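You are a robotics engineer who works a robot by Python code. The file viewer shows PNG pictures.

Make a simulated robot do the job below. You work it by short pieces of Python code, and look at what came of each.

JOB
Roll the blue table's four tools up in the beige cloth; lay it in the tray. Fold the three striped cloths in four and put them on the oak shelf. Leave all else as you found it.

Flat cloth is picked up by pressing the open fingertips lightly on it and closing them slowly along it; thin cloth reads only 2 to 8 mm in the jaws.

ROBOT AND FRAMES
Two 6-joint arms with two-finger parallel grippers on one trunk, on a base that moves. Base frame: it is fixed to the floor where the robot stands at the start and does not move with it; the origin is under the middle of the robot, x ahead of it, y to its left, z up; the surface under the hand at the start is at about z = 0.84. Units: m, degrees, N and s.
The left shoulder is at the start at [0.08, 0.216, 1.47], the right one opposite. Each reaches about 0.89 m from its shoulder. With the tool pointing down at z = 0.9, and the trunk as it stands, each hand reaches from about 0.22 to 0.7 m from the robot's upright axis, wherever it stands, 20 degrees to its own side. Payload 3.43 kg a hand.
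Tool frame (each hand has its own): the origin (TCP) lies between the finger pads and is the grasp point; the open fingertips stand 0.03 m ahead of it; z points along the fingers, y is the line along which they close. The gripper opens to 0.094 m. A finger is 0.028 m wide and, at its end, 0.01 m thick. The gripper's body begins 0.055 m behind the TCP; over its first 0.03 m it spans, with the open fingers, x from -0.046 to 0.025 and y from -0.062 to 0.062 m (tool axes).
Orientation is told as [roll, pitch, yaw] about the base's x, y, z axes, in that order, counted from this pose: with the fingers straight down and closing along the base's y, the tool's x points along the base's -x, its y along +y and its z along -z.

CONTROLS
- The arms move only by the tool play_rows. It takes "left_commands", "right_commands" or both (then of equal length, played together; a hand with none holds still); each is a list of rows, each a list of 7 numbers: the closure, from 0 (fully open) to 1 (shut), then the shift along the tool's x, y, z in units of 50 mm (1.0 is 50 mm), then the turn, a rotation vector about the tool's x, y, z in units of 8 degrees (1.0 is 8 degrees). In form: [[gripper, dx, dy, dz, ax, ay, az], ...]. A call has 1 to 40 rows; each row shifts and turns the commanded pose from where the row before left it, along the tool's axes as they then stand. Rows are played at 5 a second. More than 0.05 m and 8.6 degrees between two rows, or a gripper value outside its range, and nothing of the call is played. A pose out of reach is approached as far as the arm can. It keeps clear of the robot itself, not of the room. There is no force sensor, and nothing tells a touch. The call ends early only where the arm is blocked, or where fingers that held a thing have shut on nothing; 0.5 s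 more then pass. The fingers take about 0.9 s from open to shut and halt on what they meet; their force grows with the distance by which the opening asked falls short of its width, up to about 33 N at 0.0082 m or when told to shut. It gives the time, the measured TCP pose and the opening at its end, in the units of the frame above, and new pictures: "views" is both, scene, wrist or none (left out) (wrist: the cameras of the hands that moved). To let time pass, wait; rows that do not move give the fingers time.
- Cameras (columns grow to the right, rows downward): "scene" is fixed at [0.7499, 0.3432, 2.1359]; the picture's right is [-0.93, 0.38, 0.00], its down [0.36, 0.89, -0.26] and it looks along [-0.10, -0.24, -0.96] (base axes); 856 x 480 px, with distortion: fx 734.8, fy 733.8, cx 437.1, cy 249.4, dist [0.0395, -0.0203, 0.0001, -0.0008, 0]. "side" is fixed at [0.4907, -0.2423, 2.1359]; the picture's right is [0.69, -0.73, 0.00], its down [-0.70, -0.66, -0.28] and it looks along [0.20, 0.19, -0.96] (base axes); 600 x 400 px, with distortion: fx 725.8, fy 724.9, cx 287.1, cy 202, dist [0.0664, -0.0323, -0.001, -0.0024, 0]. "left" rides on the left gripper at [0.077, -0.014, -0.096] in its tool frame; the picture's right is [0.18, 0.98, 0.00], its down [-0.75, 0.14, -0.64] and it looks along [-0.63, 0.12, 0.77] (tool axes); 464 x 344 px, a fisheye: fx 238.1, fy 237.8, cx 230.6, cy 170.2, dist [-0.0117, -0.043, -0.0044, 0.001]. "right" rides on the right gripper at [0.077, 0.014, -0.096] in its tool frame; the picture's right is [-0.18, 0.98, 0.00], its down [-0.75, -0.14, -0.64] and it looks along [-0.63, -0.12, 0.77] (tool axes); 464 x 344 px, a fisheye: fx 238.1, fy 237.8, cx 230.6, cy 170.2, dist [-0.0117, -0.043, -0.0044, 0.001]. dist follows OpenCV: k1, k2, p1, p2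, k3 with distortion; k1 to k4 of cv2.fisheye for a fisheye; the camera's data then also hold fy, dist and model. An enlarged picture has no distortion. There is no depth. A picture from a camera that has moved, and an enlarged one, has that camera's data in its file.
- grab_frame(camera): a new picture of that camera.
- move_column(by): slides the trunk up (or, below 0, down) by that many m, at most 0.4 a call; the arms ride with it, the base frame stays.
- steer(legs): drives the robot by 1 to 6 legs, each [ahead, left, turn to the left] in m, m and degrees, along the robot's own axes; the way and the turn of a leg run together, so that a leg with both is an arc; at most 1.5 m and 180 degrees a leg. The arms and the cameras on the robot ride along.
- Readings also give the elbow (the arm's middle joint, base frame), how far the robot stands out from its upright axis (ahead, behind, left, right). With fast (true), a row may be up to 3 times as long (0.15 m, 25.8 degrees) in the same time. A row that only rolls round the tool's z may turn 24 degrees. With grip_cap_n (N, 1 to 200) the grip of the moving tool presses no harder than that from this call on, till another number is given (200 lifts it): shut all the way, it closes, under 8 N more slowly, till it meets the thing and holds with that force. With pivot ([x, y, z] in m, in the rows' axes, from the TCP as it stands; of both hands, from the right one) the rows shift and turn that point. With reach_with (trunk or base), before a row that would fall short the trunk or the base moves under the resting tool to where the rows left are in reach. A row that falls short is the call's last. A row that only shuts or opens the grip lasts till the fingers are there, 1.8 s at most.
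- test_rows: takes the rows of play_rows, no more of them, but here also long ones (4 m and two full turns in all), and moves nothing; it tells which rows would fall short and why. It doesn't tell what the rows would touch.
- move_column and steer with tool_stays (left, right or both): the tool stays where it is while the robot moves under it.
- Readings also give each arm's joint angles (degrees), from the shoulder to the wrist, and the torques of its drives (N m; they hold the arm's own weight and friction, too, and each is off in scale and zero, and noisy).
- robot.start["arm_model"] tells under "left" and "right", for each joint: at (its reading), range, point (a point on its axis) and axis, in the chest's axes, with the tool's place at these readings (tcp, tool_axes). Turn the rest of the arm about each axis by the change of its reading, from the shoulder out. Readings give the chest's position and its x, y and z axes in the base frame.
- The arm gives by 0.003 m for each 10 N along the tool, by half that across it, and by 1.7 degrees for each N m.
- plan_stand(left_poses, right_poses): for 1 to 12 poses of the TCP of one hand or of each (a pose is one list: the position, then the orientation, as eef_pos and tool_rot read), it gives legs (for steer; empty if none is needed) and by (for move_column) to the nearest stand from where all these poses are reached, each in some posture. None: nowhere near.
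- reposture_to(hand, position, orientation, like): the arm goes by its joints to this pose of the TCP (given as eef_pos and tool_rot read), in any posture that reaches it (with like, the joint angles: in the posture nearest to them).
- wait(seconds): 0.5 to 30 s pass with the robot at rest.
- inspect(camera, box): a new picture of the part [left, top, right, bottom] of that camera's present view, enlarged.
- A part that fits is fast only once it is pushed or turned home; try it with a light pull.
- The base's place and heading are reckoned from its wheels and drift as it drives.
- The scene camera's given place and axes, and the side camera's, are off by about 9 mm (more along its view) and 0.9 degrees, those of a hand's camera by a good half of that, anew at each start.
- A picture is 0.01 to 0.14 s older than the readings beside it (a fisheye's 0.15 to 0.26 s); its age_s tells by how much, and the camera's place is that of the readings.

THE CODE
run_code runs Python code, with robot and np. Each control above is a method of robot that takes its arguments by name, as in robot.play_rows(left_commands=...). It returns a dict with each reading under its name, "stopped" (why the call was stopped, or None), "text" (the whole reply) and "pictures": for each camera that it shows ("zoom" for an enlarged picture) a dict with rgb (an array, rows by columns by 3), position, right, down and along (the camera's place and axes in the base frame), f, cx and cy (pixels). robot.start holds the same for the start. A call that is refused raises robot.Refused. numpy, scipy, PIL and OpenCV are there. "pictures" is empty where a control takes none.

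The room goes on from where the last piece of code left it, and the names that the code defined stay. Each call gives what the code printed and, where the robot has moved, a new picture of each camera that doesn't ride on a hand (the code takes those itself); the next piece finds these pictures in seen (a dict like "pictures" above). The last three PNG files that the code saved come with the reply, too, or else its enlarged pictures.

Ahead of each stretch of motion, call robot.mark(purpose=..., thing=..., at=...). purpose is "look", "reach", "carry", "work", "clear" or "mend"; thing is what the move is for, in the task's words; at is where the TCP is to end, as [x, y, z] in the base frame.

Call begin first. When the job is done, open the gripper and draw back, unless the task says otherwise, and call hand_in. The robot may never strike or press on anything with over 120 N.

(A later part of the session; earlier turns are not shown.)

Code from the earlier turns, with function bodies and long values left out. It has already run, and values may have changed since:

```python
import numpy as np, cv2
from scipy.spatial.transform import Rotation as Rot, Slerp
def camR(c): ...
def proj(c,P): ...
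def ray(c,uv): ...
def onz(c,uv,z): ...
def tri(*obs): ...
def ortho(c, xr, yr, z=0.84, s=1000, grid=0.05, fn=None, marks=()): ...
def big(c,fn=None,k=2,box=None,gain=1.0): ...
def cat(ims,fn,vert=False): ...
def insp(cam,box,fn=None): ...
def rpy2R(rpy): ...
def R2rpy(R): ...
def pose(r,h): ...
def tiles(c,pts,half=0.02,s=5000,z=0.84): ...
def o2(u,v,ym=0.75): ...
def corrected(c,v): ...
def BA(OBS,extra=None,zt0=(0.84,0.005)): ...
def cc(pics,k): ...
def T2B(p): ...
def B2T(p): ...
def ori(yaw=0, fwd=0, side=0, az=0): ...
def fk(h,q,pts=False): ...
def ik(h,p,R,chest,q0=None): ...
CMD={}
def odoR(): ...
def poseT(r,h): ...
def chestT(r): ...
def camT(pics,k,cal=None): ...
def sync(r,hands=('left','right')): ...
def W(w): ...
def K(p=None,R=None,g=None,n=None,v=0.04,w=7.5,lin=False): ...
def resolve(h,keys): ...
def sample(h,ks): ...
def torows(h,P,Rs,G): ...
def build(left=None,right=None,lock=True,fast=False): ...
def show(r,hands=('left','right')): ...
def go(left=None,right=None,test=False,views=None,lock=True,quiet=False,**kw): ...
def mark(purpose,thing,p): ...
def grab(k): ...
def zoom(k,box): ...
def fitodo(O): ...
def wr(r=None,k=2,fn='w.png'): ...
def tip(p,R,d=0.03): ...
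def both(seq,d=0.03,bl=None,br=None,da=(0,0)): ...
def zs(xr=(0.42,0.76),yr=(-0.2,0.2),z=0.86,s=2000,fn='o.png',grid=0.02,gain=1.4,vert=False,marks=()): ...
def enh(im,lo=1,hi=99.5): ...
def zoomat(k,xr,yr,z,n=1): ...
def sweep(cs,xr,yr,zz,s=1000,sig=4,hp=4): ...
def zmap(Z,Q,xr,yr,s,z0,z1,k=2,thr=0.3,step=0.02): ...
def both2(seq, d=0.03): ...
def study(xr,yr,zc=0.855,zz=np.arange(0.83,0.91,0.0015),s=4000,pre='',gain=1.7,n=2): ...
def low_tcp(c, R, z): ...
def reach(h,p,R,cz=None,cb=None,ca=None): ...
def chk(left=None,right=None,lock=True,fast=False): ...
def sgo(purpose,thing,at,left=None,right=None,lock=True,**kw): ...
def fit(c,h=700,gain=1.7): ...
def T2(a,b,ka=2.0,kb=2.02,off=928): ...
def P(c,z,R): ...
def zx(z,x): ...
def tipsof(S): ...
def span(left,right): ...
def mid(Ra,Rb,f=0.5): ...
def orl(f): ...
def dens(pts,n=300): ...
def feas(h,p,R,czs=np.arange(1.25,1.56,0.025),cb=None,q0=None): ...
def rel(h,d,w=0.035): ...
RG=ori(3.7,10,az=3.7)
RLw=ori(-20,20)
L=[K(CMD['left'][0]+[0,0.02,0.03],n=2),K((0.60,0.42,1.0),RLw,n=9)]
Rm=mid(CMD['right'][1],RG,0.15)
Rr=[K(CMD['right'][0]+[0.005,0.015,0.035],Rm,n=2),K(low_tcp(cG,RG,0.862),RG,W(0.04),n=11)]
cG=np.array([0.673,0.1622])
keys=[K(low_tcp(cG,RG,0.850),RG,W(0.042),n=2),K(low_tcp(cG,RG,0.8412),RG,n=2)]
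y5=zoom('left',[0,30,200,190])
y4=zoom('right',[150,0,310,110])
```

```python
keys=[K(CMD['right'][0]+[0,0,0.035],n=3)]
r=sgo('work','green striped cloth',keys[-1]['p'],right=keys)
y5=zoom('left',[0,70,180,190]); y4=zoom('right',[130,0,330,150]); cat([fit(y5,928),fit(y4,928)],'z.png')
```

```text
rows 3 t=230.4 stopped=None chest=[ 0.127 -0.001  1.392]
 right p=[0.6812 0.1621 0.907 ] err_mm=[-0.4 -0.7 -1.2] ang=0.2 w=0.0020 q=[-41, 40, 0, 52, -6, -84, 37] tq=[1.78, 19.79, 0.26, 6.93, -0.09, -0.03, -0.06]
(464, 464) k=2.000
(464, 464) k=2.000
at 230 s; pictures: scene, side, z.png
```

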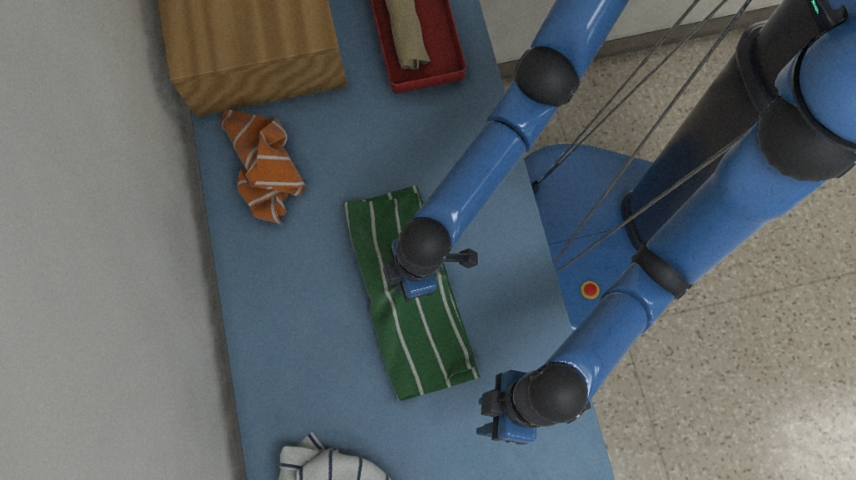

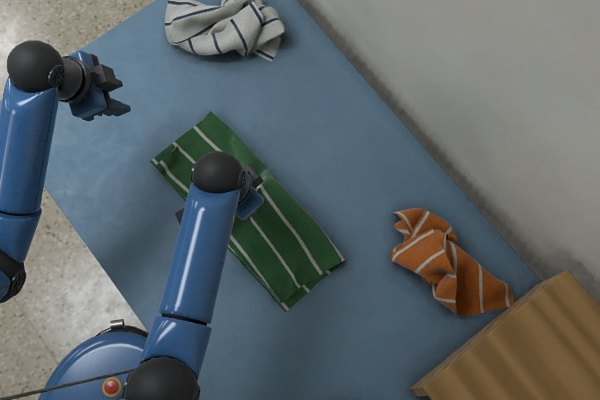

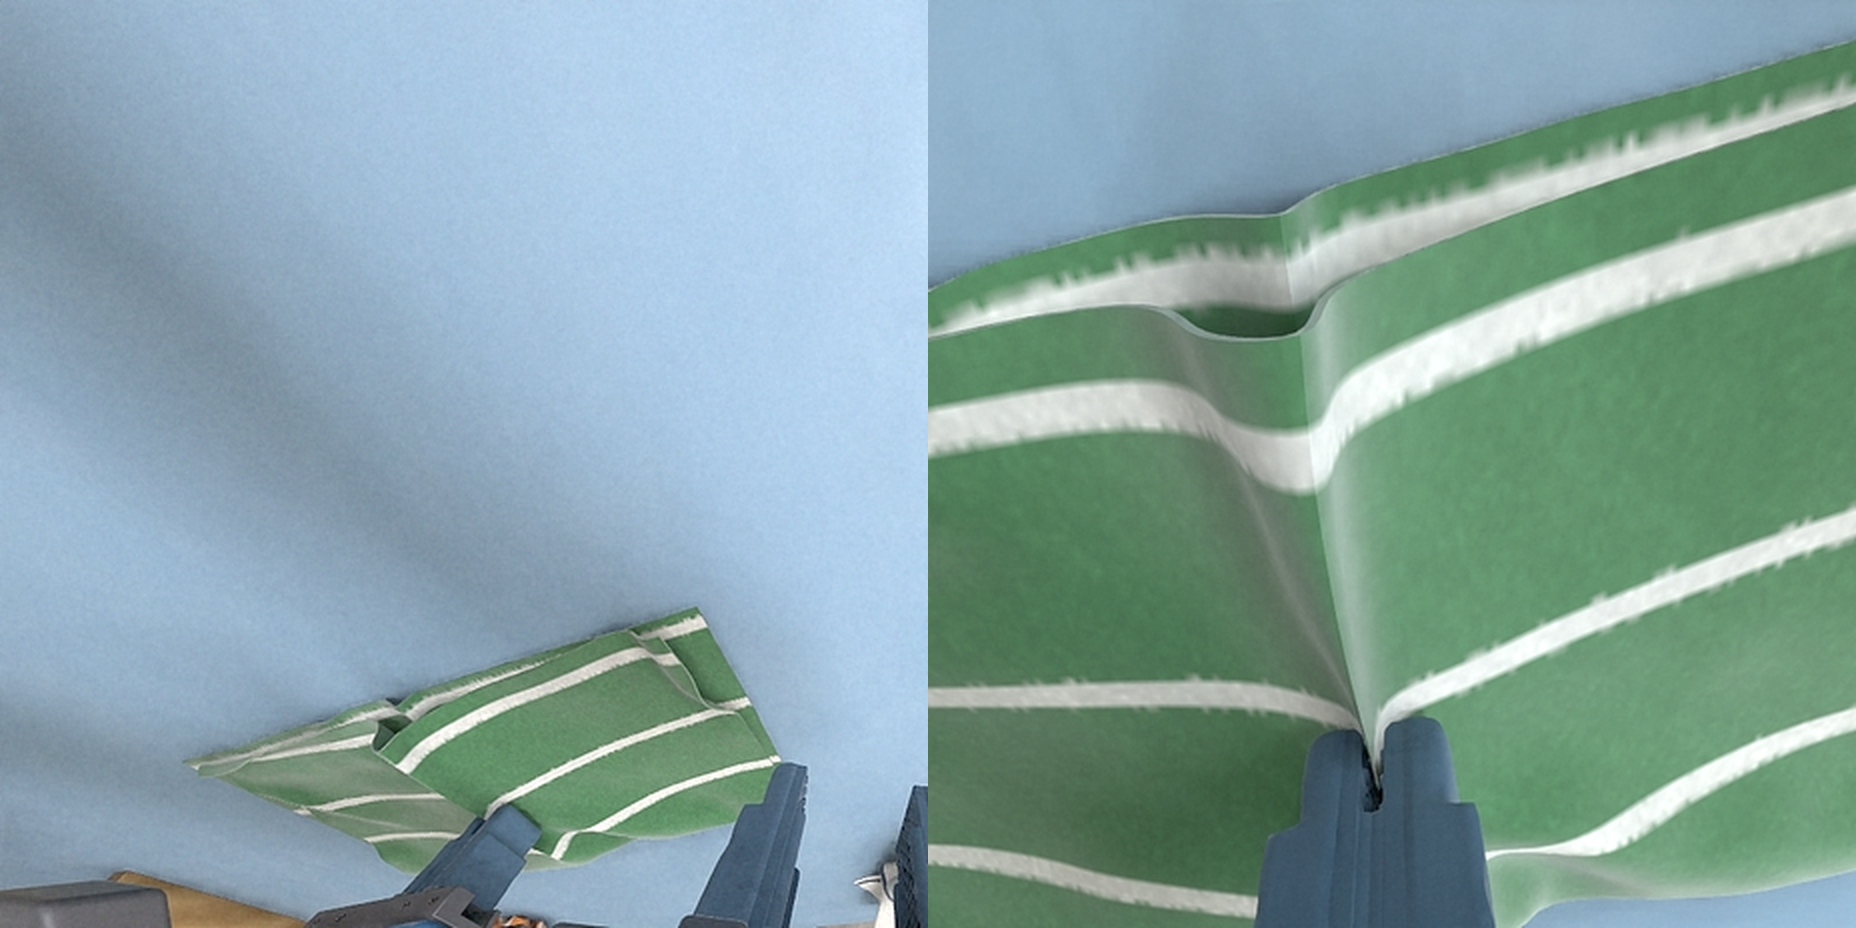

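```python
keys=[K(low_tcp(cG,RG,0.8425),RG,n=3),K(g=W(0.04),n=4),K(n=1)]
r=sgo('mend','green striped cloth',keys[0]['p'],right=keys)
RRw=ori(10,20)
RE=ori(3.7,6,az=93.7)
Rr=[K(low_tcp(cG+[-0.005,-0.01],RG,0.885),RG,n=2),K((0.60,-0.08,0.97),RRw,n=7),K((0.57,-0.25,1.0),RRw,n=5)]
Rm=mid(CMD['left'][1],RE,0.5)
L=[K((0.605,0.40,0.995),n=2),K((0.65,0.22,0.95),Rm,n=7),K(tip((0.693,-0.012,0.875),RE),RE,W(0.042),n=8)]
r=sgo('reach','green striped cloth',L[-1]['p'],left=L,right=Rr,lock=False)
y5=zoom('left',[110,0,350,190]); 
cat([fit(y5,900),ortho(y5,(0.60,0.78),(-0.09,0.09),z=0.842,s=5000,grid=0.01)],'z.png')
zs((0.56,0.80),(-0.08,0.4),z=0.843,s=3000,fn='o2.png',vert=True)
```

```text
rows 8 t=232.7 stopped=None chest=[ 0.126 -0.001  1.392]
 right p=[0.6816 0.1624 0.8741] err_mm=[ 0.1 -0.4 -0.4] ang=0.2 w=0.0398 q=[-41, 41, 0, 43, -6, -77, 38] tq=[1.8, 18.94, 0.26, 6.85, -0.15, -0.12, -0.04]
rows 17 t=237.1 stopped=None chest=[ 0.127 -0.002  1.392]
 left p=[ 0.694  -0.0144  0.9033] err_mm=[ 0.8  0.7 -1.5] ang=0.3 w=0.0422 q=[-27, 33, 0, 64, -6, -99, 30] tq=[0.06, 21.4, 0.32, 7.37, -0.06, -0.14, -0.05]
 right p=[ 0.5706 -0.2511  0.9999] err_mm=[ 0.6 -1.1 -0.1] ang=0.4 w=0.0400 q=[6, -2, 0, 130, 2, -108, -16] tq=[1.1, 6.94, 0.27, 6.91, 0.03, 0.14, 0.0]
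(464, 464) k=1.940
at 237 s; pictures: scene, side, z.png, o2.png
```

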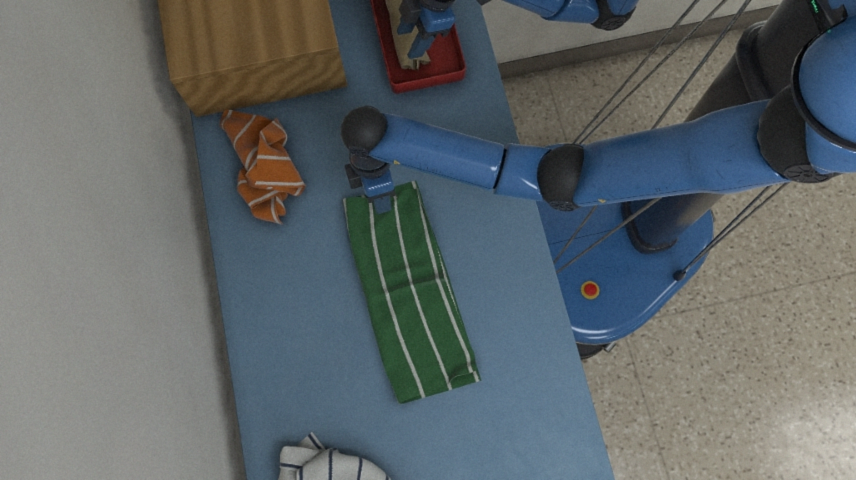

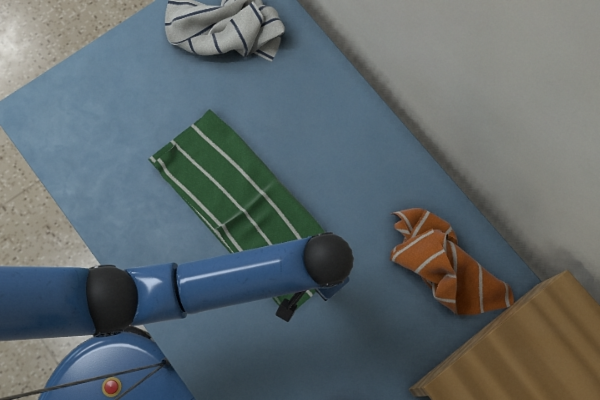

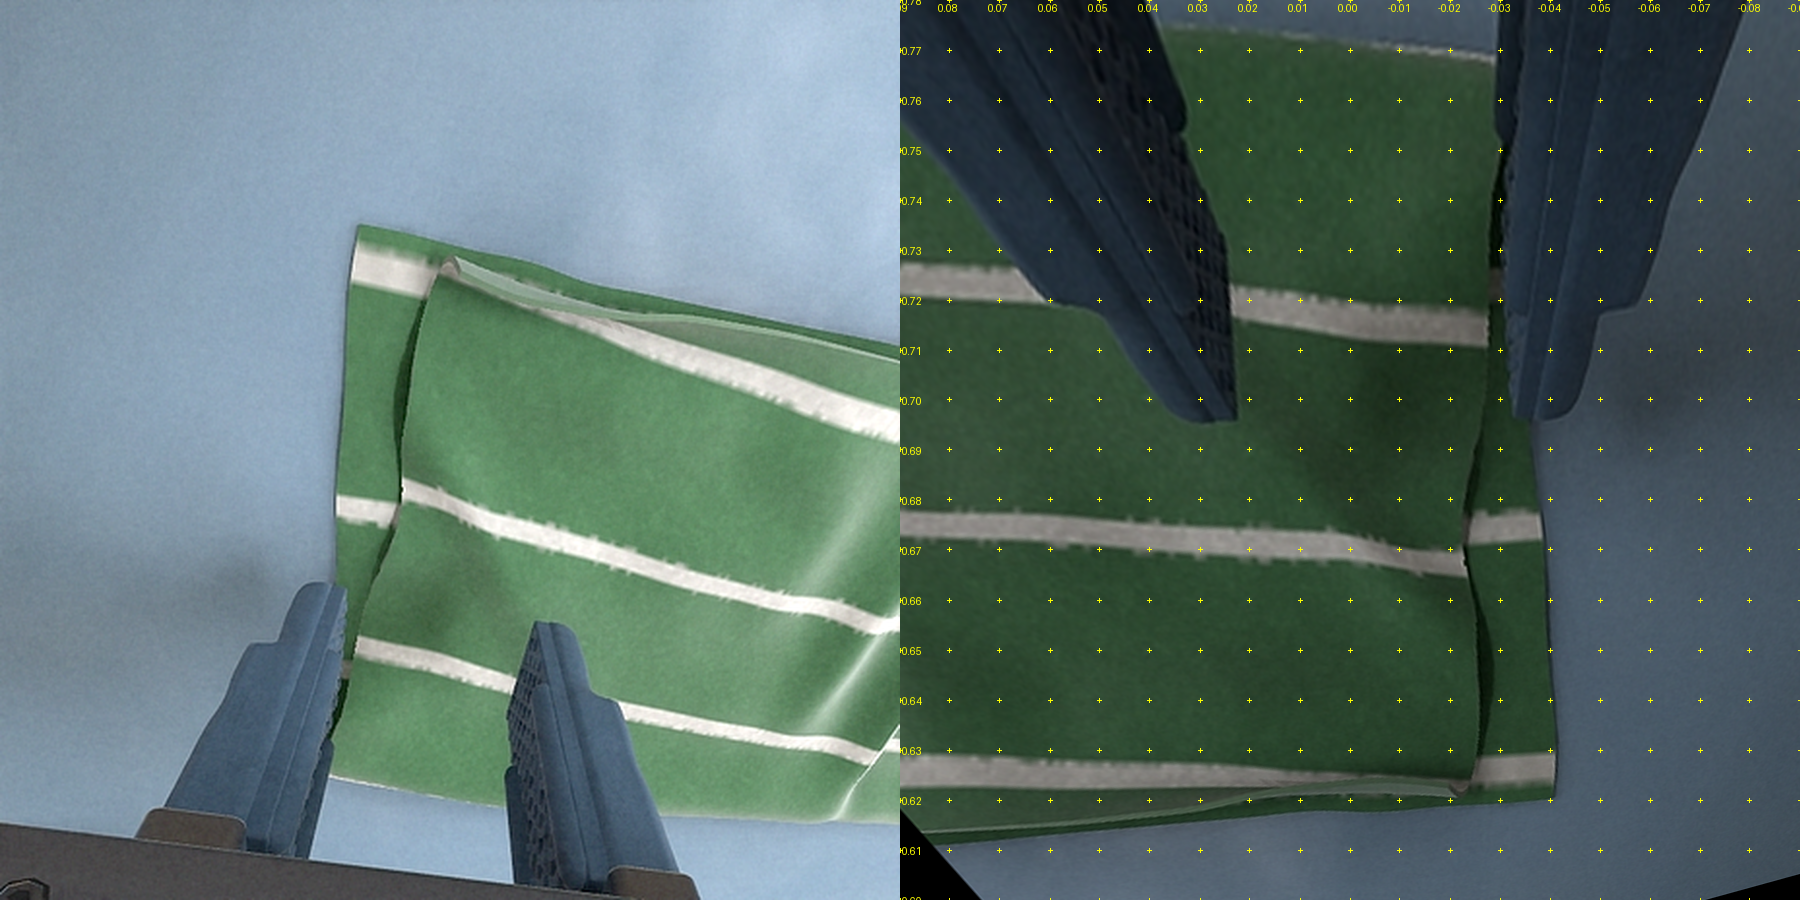

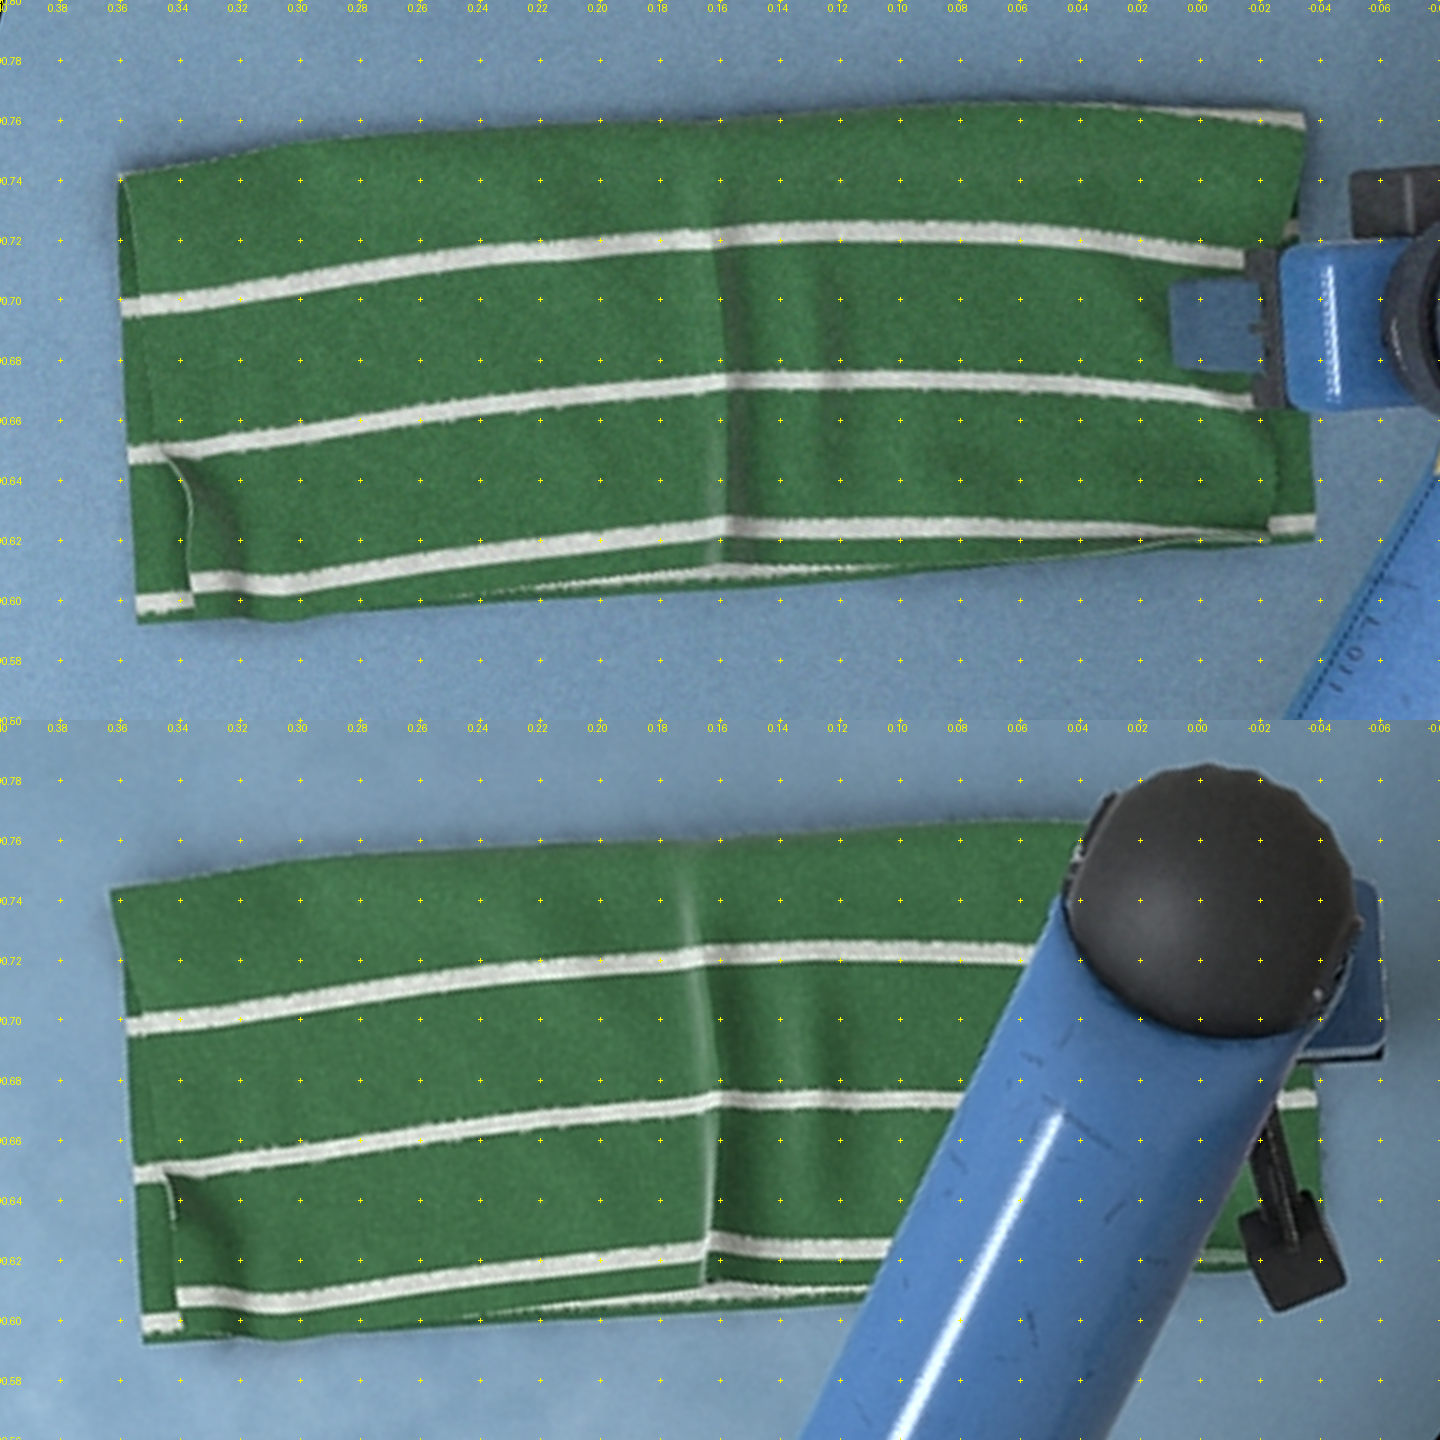

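```python
cE=np.array([0.692,-0.0207]); nE=np.array([-0.065,0.998])
RE=ori(3.7,6.5,az=93.7); RE2=ori(3.7,13,az=93.7)
keys=[K(P(cE,0.851,RE),RE,n=3),K(P(cE,0.8393,RE),RE,n=2)]
r=sgo('reach','green striped cloth',keys[-1]['p'],left=keys)
a1=fit(zoom('left',[150,50,320,190]),900)
keys=[K(P(cE+0.017*nE,0.8405,RE2),RE2,1.0,n=9),K(n=1)]
r=go(left=keys)
cat([a1,fit(zoom('left',[150,30,320,190]),900)],'z.png')
```

```text
rows 5 t=238.3 stopped=None chest=[ 0.124 -0.001  1.392]
 left p=[ 0.6929 -0.023   0.8735] err_mm=[0.7 1.1 4.4] ang=0.2 w=0.0416 q=[-28, 35, 0, 55, -6, -93, 32] tq=[-0.53, 16.66, 0.03, 2.94, 0.42, 0.51, -0.07]
(464, 464) k=1.940
rows 10 t=240.4 stopped=None chest=[ 0.125 -0.002  1.392]
 left p=[ 0.6934 -0.0111  0.8729] err_mm=[ 2.  -0.6  3.2] ang=0.4 w=0.0050 q=[-29, 36, 0, 52, -11, -95, 32] tq=[0.49, 16.82, -0.23, 3.69, -0.29, -0.16, 0.05]
(464, 464) k=1.940
at 240 s; pictures: scene, side, z.png
```

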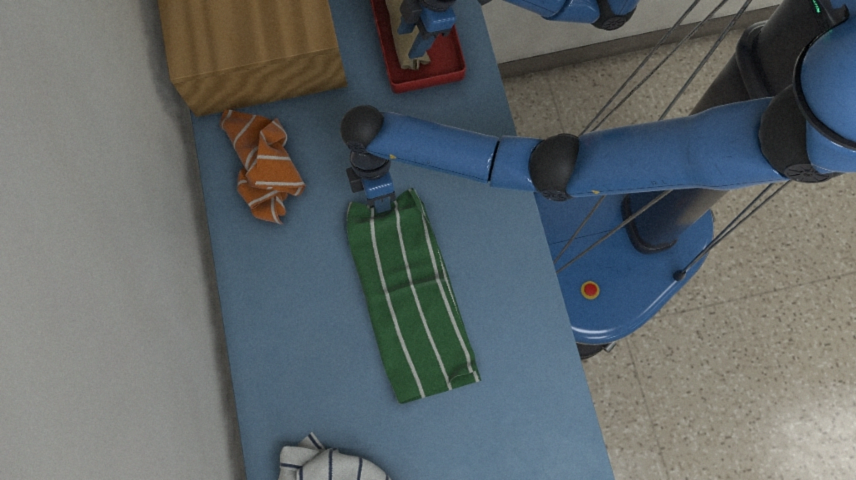

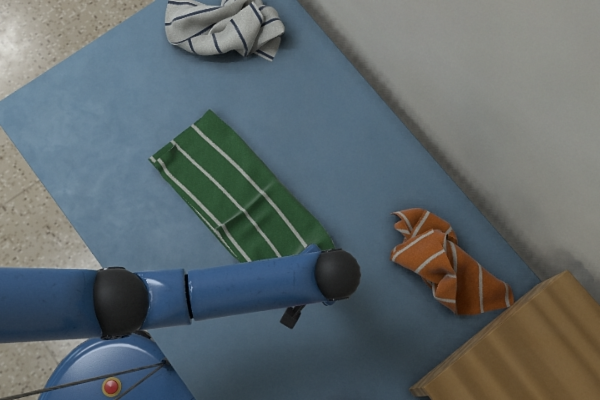

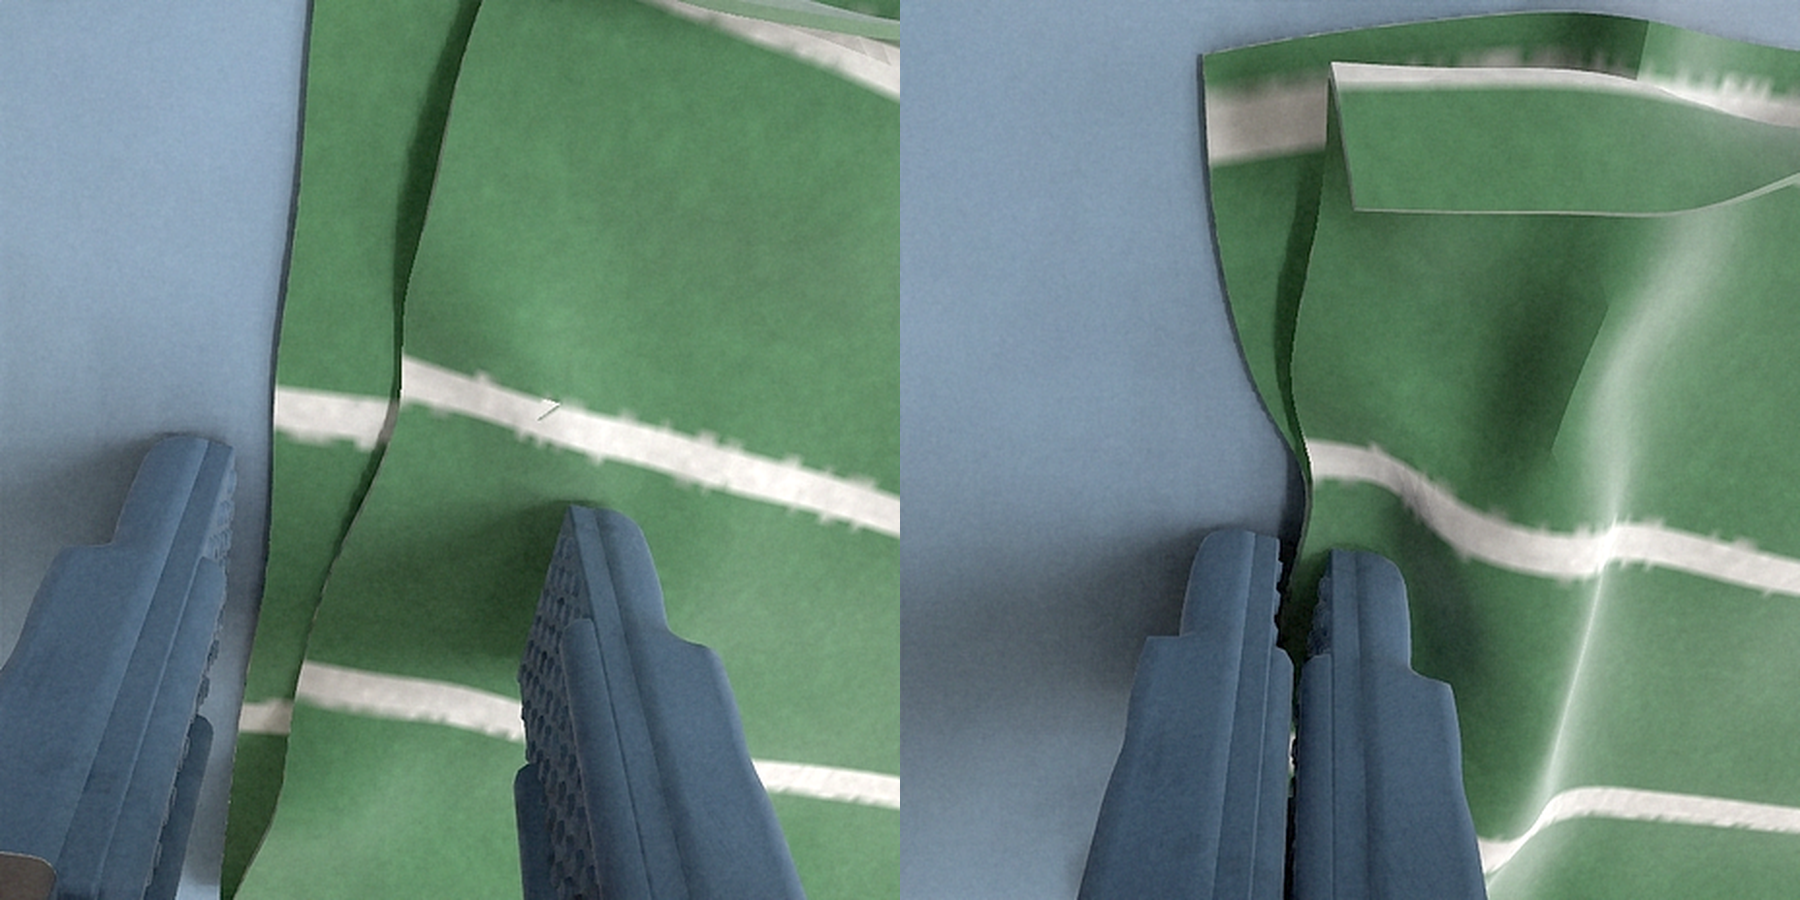

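```python
keys=[K(P(cE+0.019*nE,0.862,RE2),RE2,n=3)]
r=sgo('work','green striped cloth',keys[-1]['p'],left=keys)
cat([fit(zoom('left',[150,30,320,190]),900),fit(zoom('right',[300,100,464,260]),900)],'z.png')
```

```text
rows 3 t=241.6 stopped=None chest=[ 0.127 -0.001  1.392]
 left p=[ 0.6919 -0.0071  0.8896] err_mm=[ 0.7  1.4 -1.6] ang=0.1 w=0.0022 q=[-29, 35, 0, 57, -11, -99, 31] tq=[-0.04, 22.57, 0.14, 6.3, -0.31, -0.21, -0.05]
(464, 464) k=1.940
(464, 464) k=1.940
at 242 s; pictures: scene, side, z.png
```

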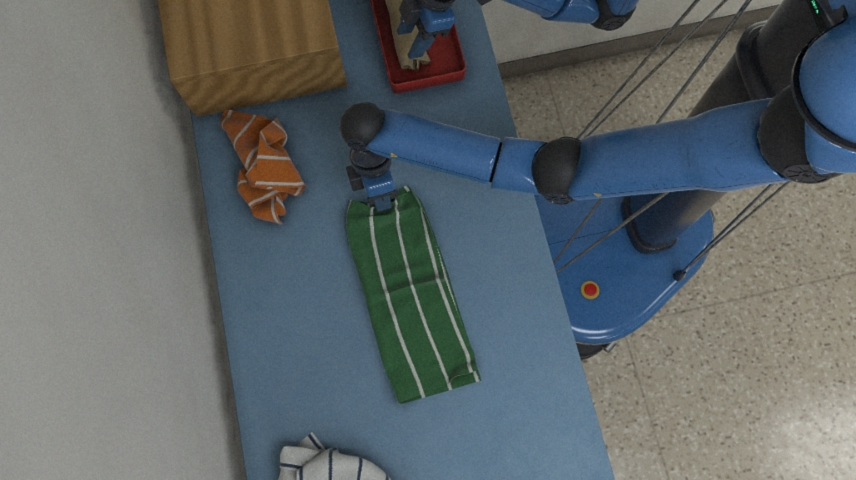

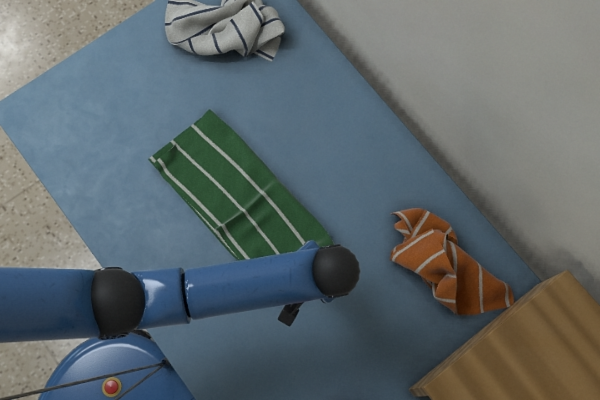

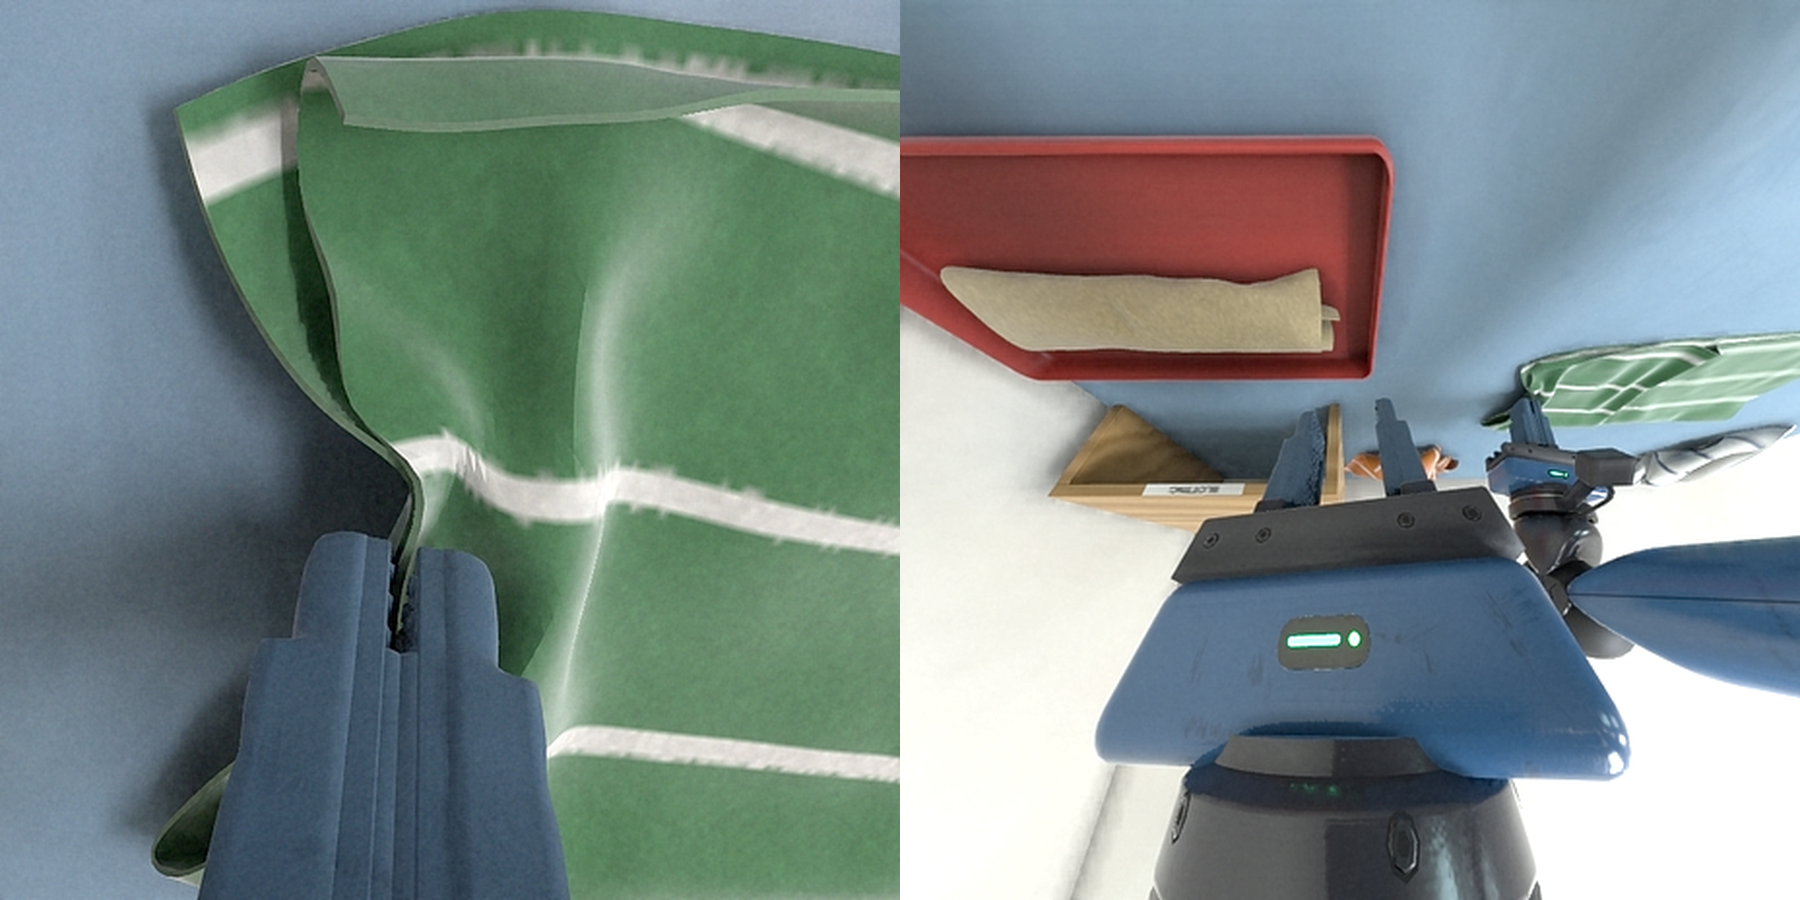

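```python
def Rs(t,yaw=3.5): return ori(yaw,t,az=yaw+90)
pts=[((0.689,0.055,0.93),12,4),((0.682,0.16,0.975),-2,4),((0.674,0.265,0.94),-22,4),((0.669,0.340,0.862),-38,5)]
keys=[K(tip(p,Rs(t)),Rs(t),n=n_) for p,t,n_ in pts]
r=sgo('work','green striped cloth',keys[-1]['p'],left=keys)
zs((0.56,0.80),(0.12,0.4),z=0.848,s=3400,fn='o2.png'); wr()
```

```text
rows 17 left hand would fall short: row 6, 7, 8 (row 6: joint 5 at its end (1 is at the shoulder); short by 0.026 m and 3.0 degrees; another posture of the arm reaches the last pose; with reach_with the robot looks for a place from which the rows are in reach)
Traceback (most recent call last):
  File "code106", line 4, in <module>
    r=sgo('work','green striped cloth',keys[-1]['p'],left=keys)
  File "code72", line 10, in sgo
    if not chk(left,right,lock,kw.get('fast',False)): raise RuntimeError('not played')
                                                      ^^^^^^^^^^^^^^^^^^^^^^^^^^^^^^^^
RuntimeError: not played
at 242 s; pictures: scene, side
```

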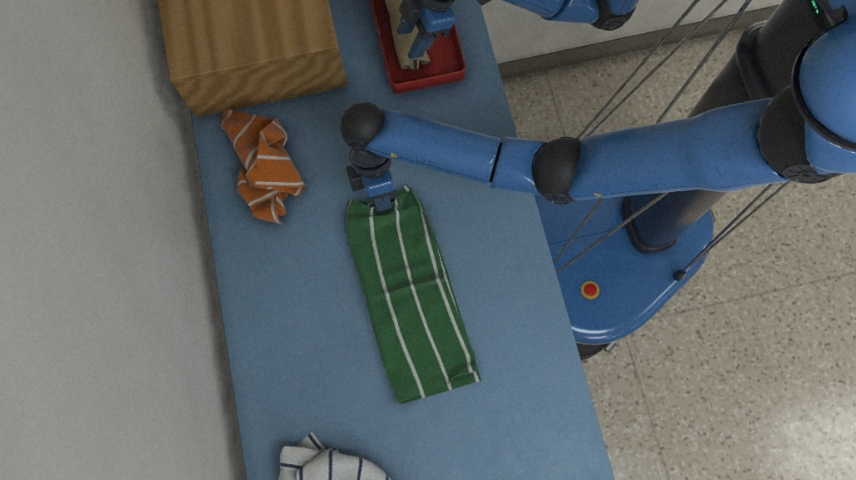

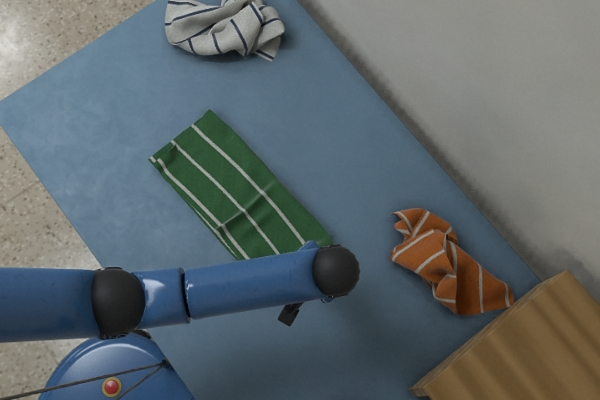

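```python
def Rs(t,f=0,yaw=3.5): return ori(yaw,t,az=yaw+90)@Rot.from_euler('y',-f,degrees=True).as_matrix()
print(Rs(0,10)[:,2])
pts=[((0.689,0.055,0.925),10,5,4),((0.682,0.16,0.962),-5,9,4),((0.674,0.265,0.935),-24,7,4),((0.669,0.340,0.862),-38,1,5)]
keys=[K(tip(p,Rs(t,f)),Rs(t,f),n=n_) for p,t,f,n_ in pts]
r=sgo('work','green striped cloth',keys[-1]['p'],left=keys)
zs((0.56,0.80),(0.12,0.4),z=0.848,s=3400,fn='o2.png'); wr()
```

```text
[ 0.1733  0.0106 -0.9848]
rows 17 t=245.6 stopped=None chest=[ 0.126 -0.002  1.392]
 left p=[0.6664 0.3596 0.8855] err_mm=[-1.   1.2 -0.1] ang=0.6 w=0.0020 q=[31, 29, 0, 60, 35, -104, -23] tq=[-0.29, 19.6, -0.23, 6.34, 0.8, -0.33, 0.06]
at 246 s; pictures: scene, side, o2.png, w.png
```

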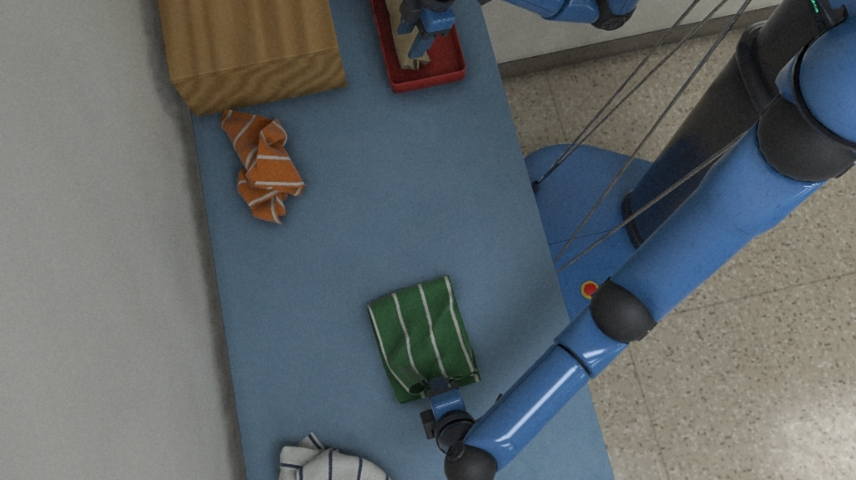

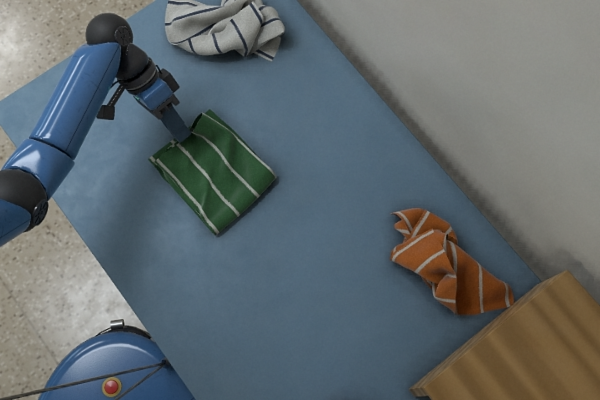

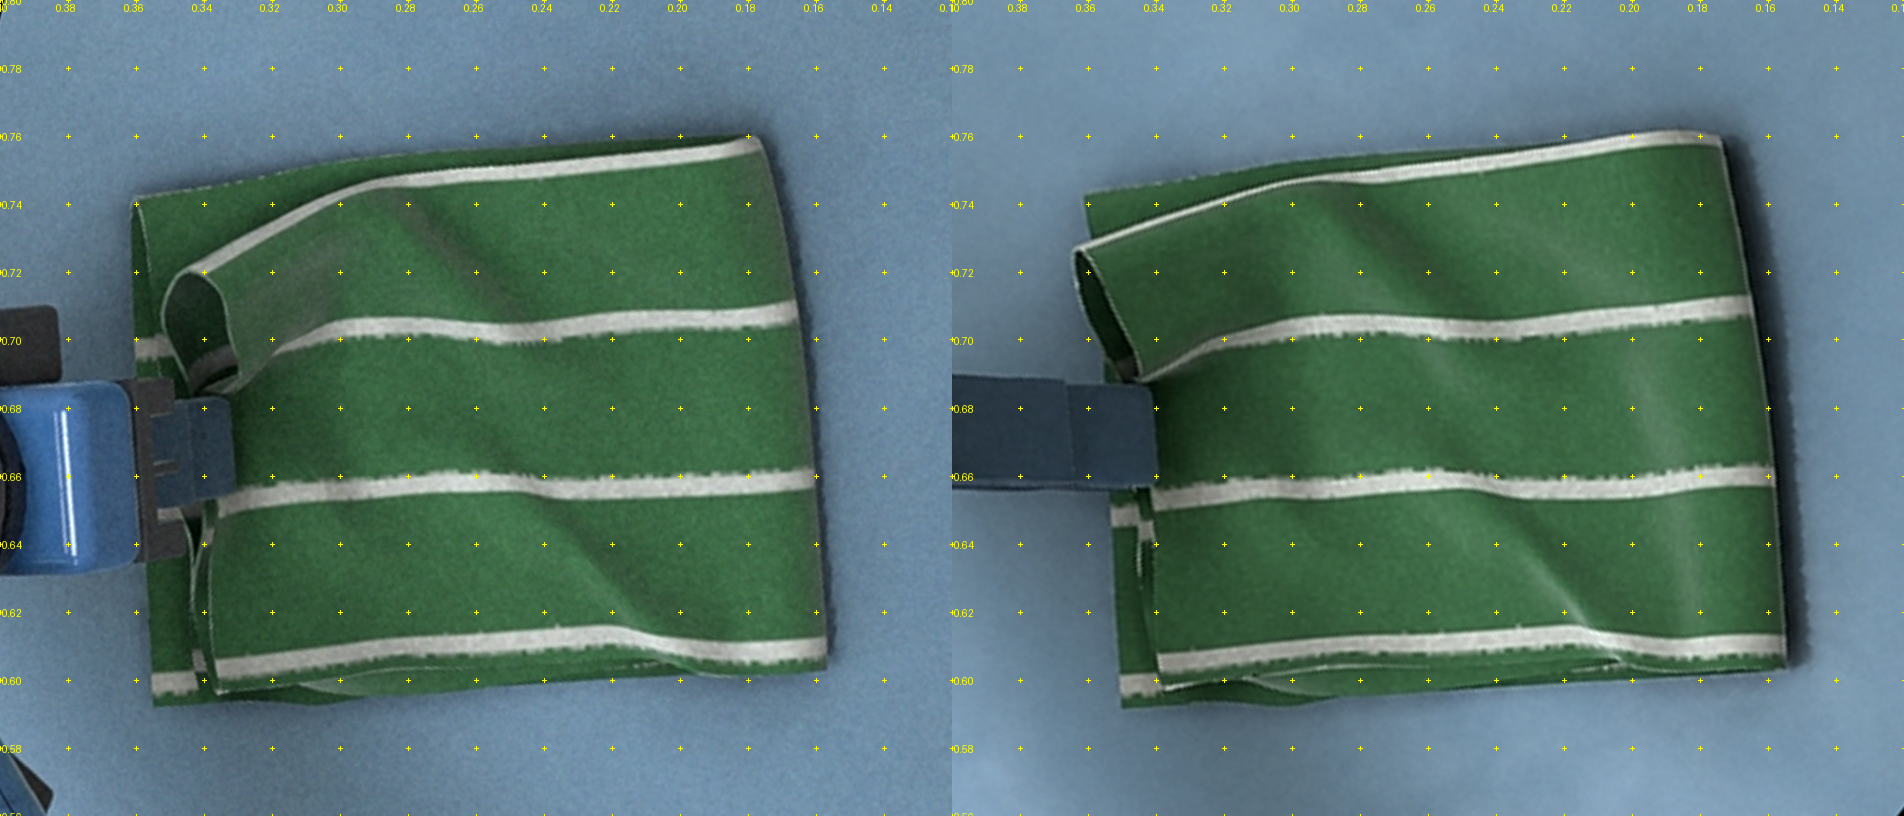

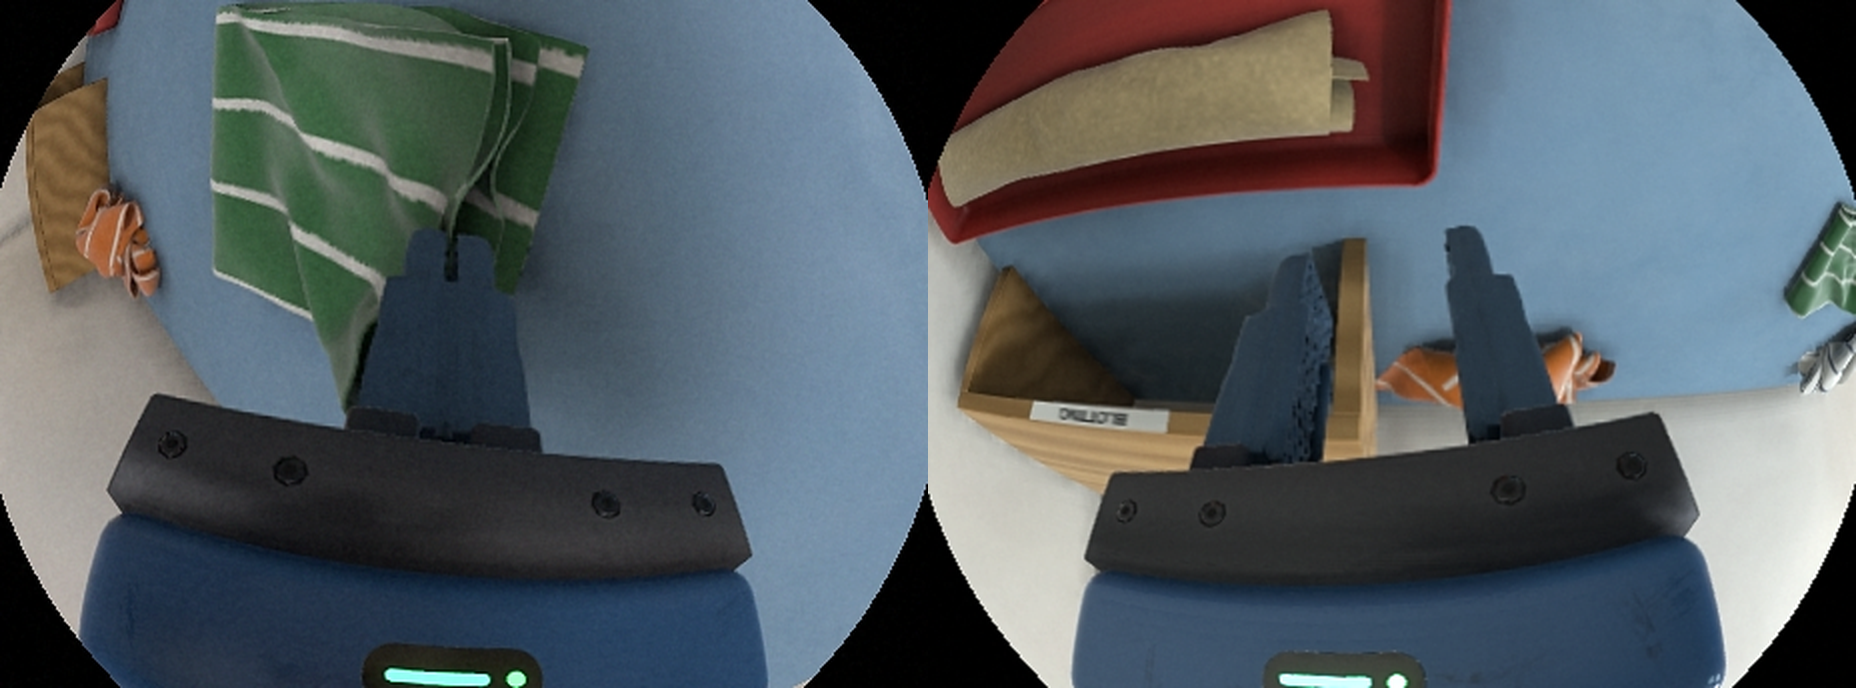

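```python
p0,R_=CMD['left']; p1=p0+[0.002,0.007,0]
L=[K(p1,n=1),K(p1-0.012*R_[:,1],g=W(0.028),n=3),K(p1-0.012*R_[:,1]+[0,0.03,0.006],n=2)]
r=sgo('clear','green striped cloth',L[-1]['p'],left=L)
RF=ori(7,4,az=97)@Rot.from_euler('y',-8,degrees=True).as_matrix()
L=[K((0.62,0.43,0.96),mid(R_,RLw,0.5),n=4),K((0.58,0.44,1.0),RLw,n=4)]
Rr=[K((0.62,-0.04,0.98),mid(CMD['right'][1],RF,0.5),n=6),K(tip((0.683,0.17,0.895),RF),RF,W(0.048),n=8)]
r=sgo('reach','green striped cloth',Rr[-1]['p'],left=L,right=Rr,lock=False)
zs((0.56,0.80),(0.12,0.4),z=0.848,s=3400,fn='o2.png'); wr()
```

```text
rows 6 t=247.4 stopped=None chest=[ 0.127 -0.001  1.392]
 left p=[0.669  0.3869 0.8983] err_mm=[-1.   0.9 -0.7] ang=0.5 w=0.0284 q=[33, 32, 0, 57, 34, -106, -25] tq=[-0.82, 20.6, -0.01, 6.79, 0.74, -0.29, 0.06]
rows 14 t=250.8 stopped=None chest=[ 0.127 -0.001  1.392]
 left p=[0.5785 0.44   1.0004] err_mm=[-1.5 -0.   0.4] ang=0.4 w=0.0284 q=[37, 9, 0, 116, 12, -108, -51] tq=[-0.22, 13.83, -0.22, 6.25, 0.32, 0.21, 0.02]
 right p=[0.6792 0.167  0.9234] err_mm=[ 0.  -0.4 -1.2] ang=0.4 w=0.0470 q=[-40, 39, 0, 56, -1, -86, 32] tq=[1.64, 18.9, 0.39, 7.51, 0.08, -0.11, -0.07]
at 251 s; pictures: scene, side, o2.png, w.png
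```

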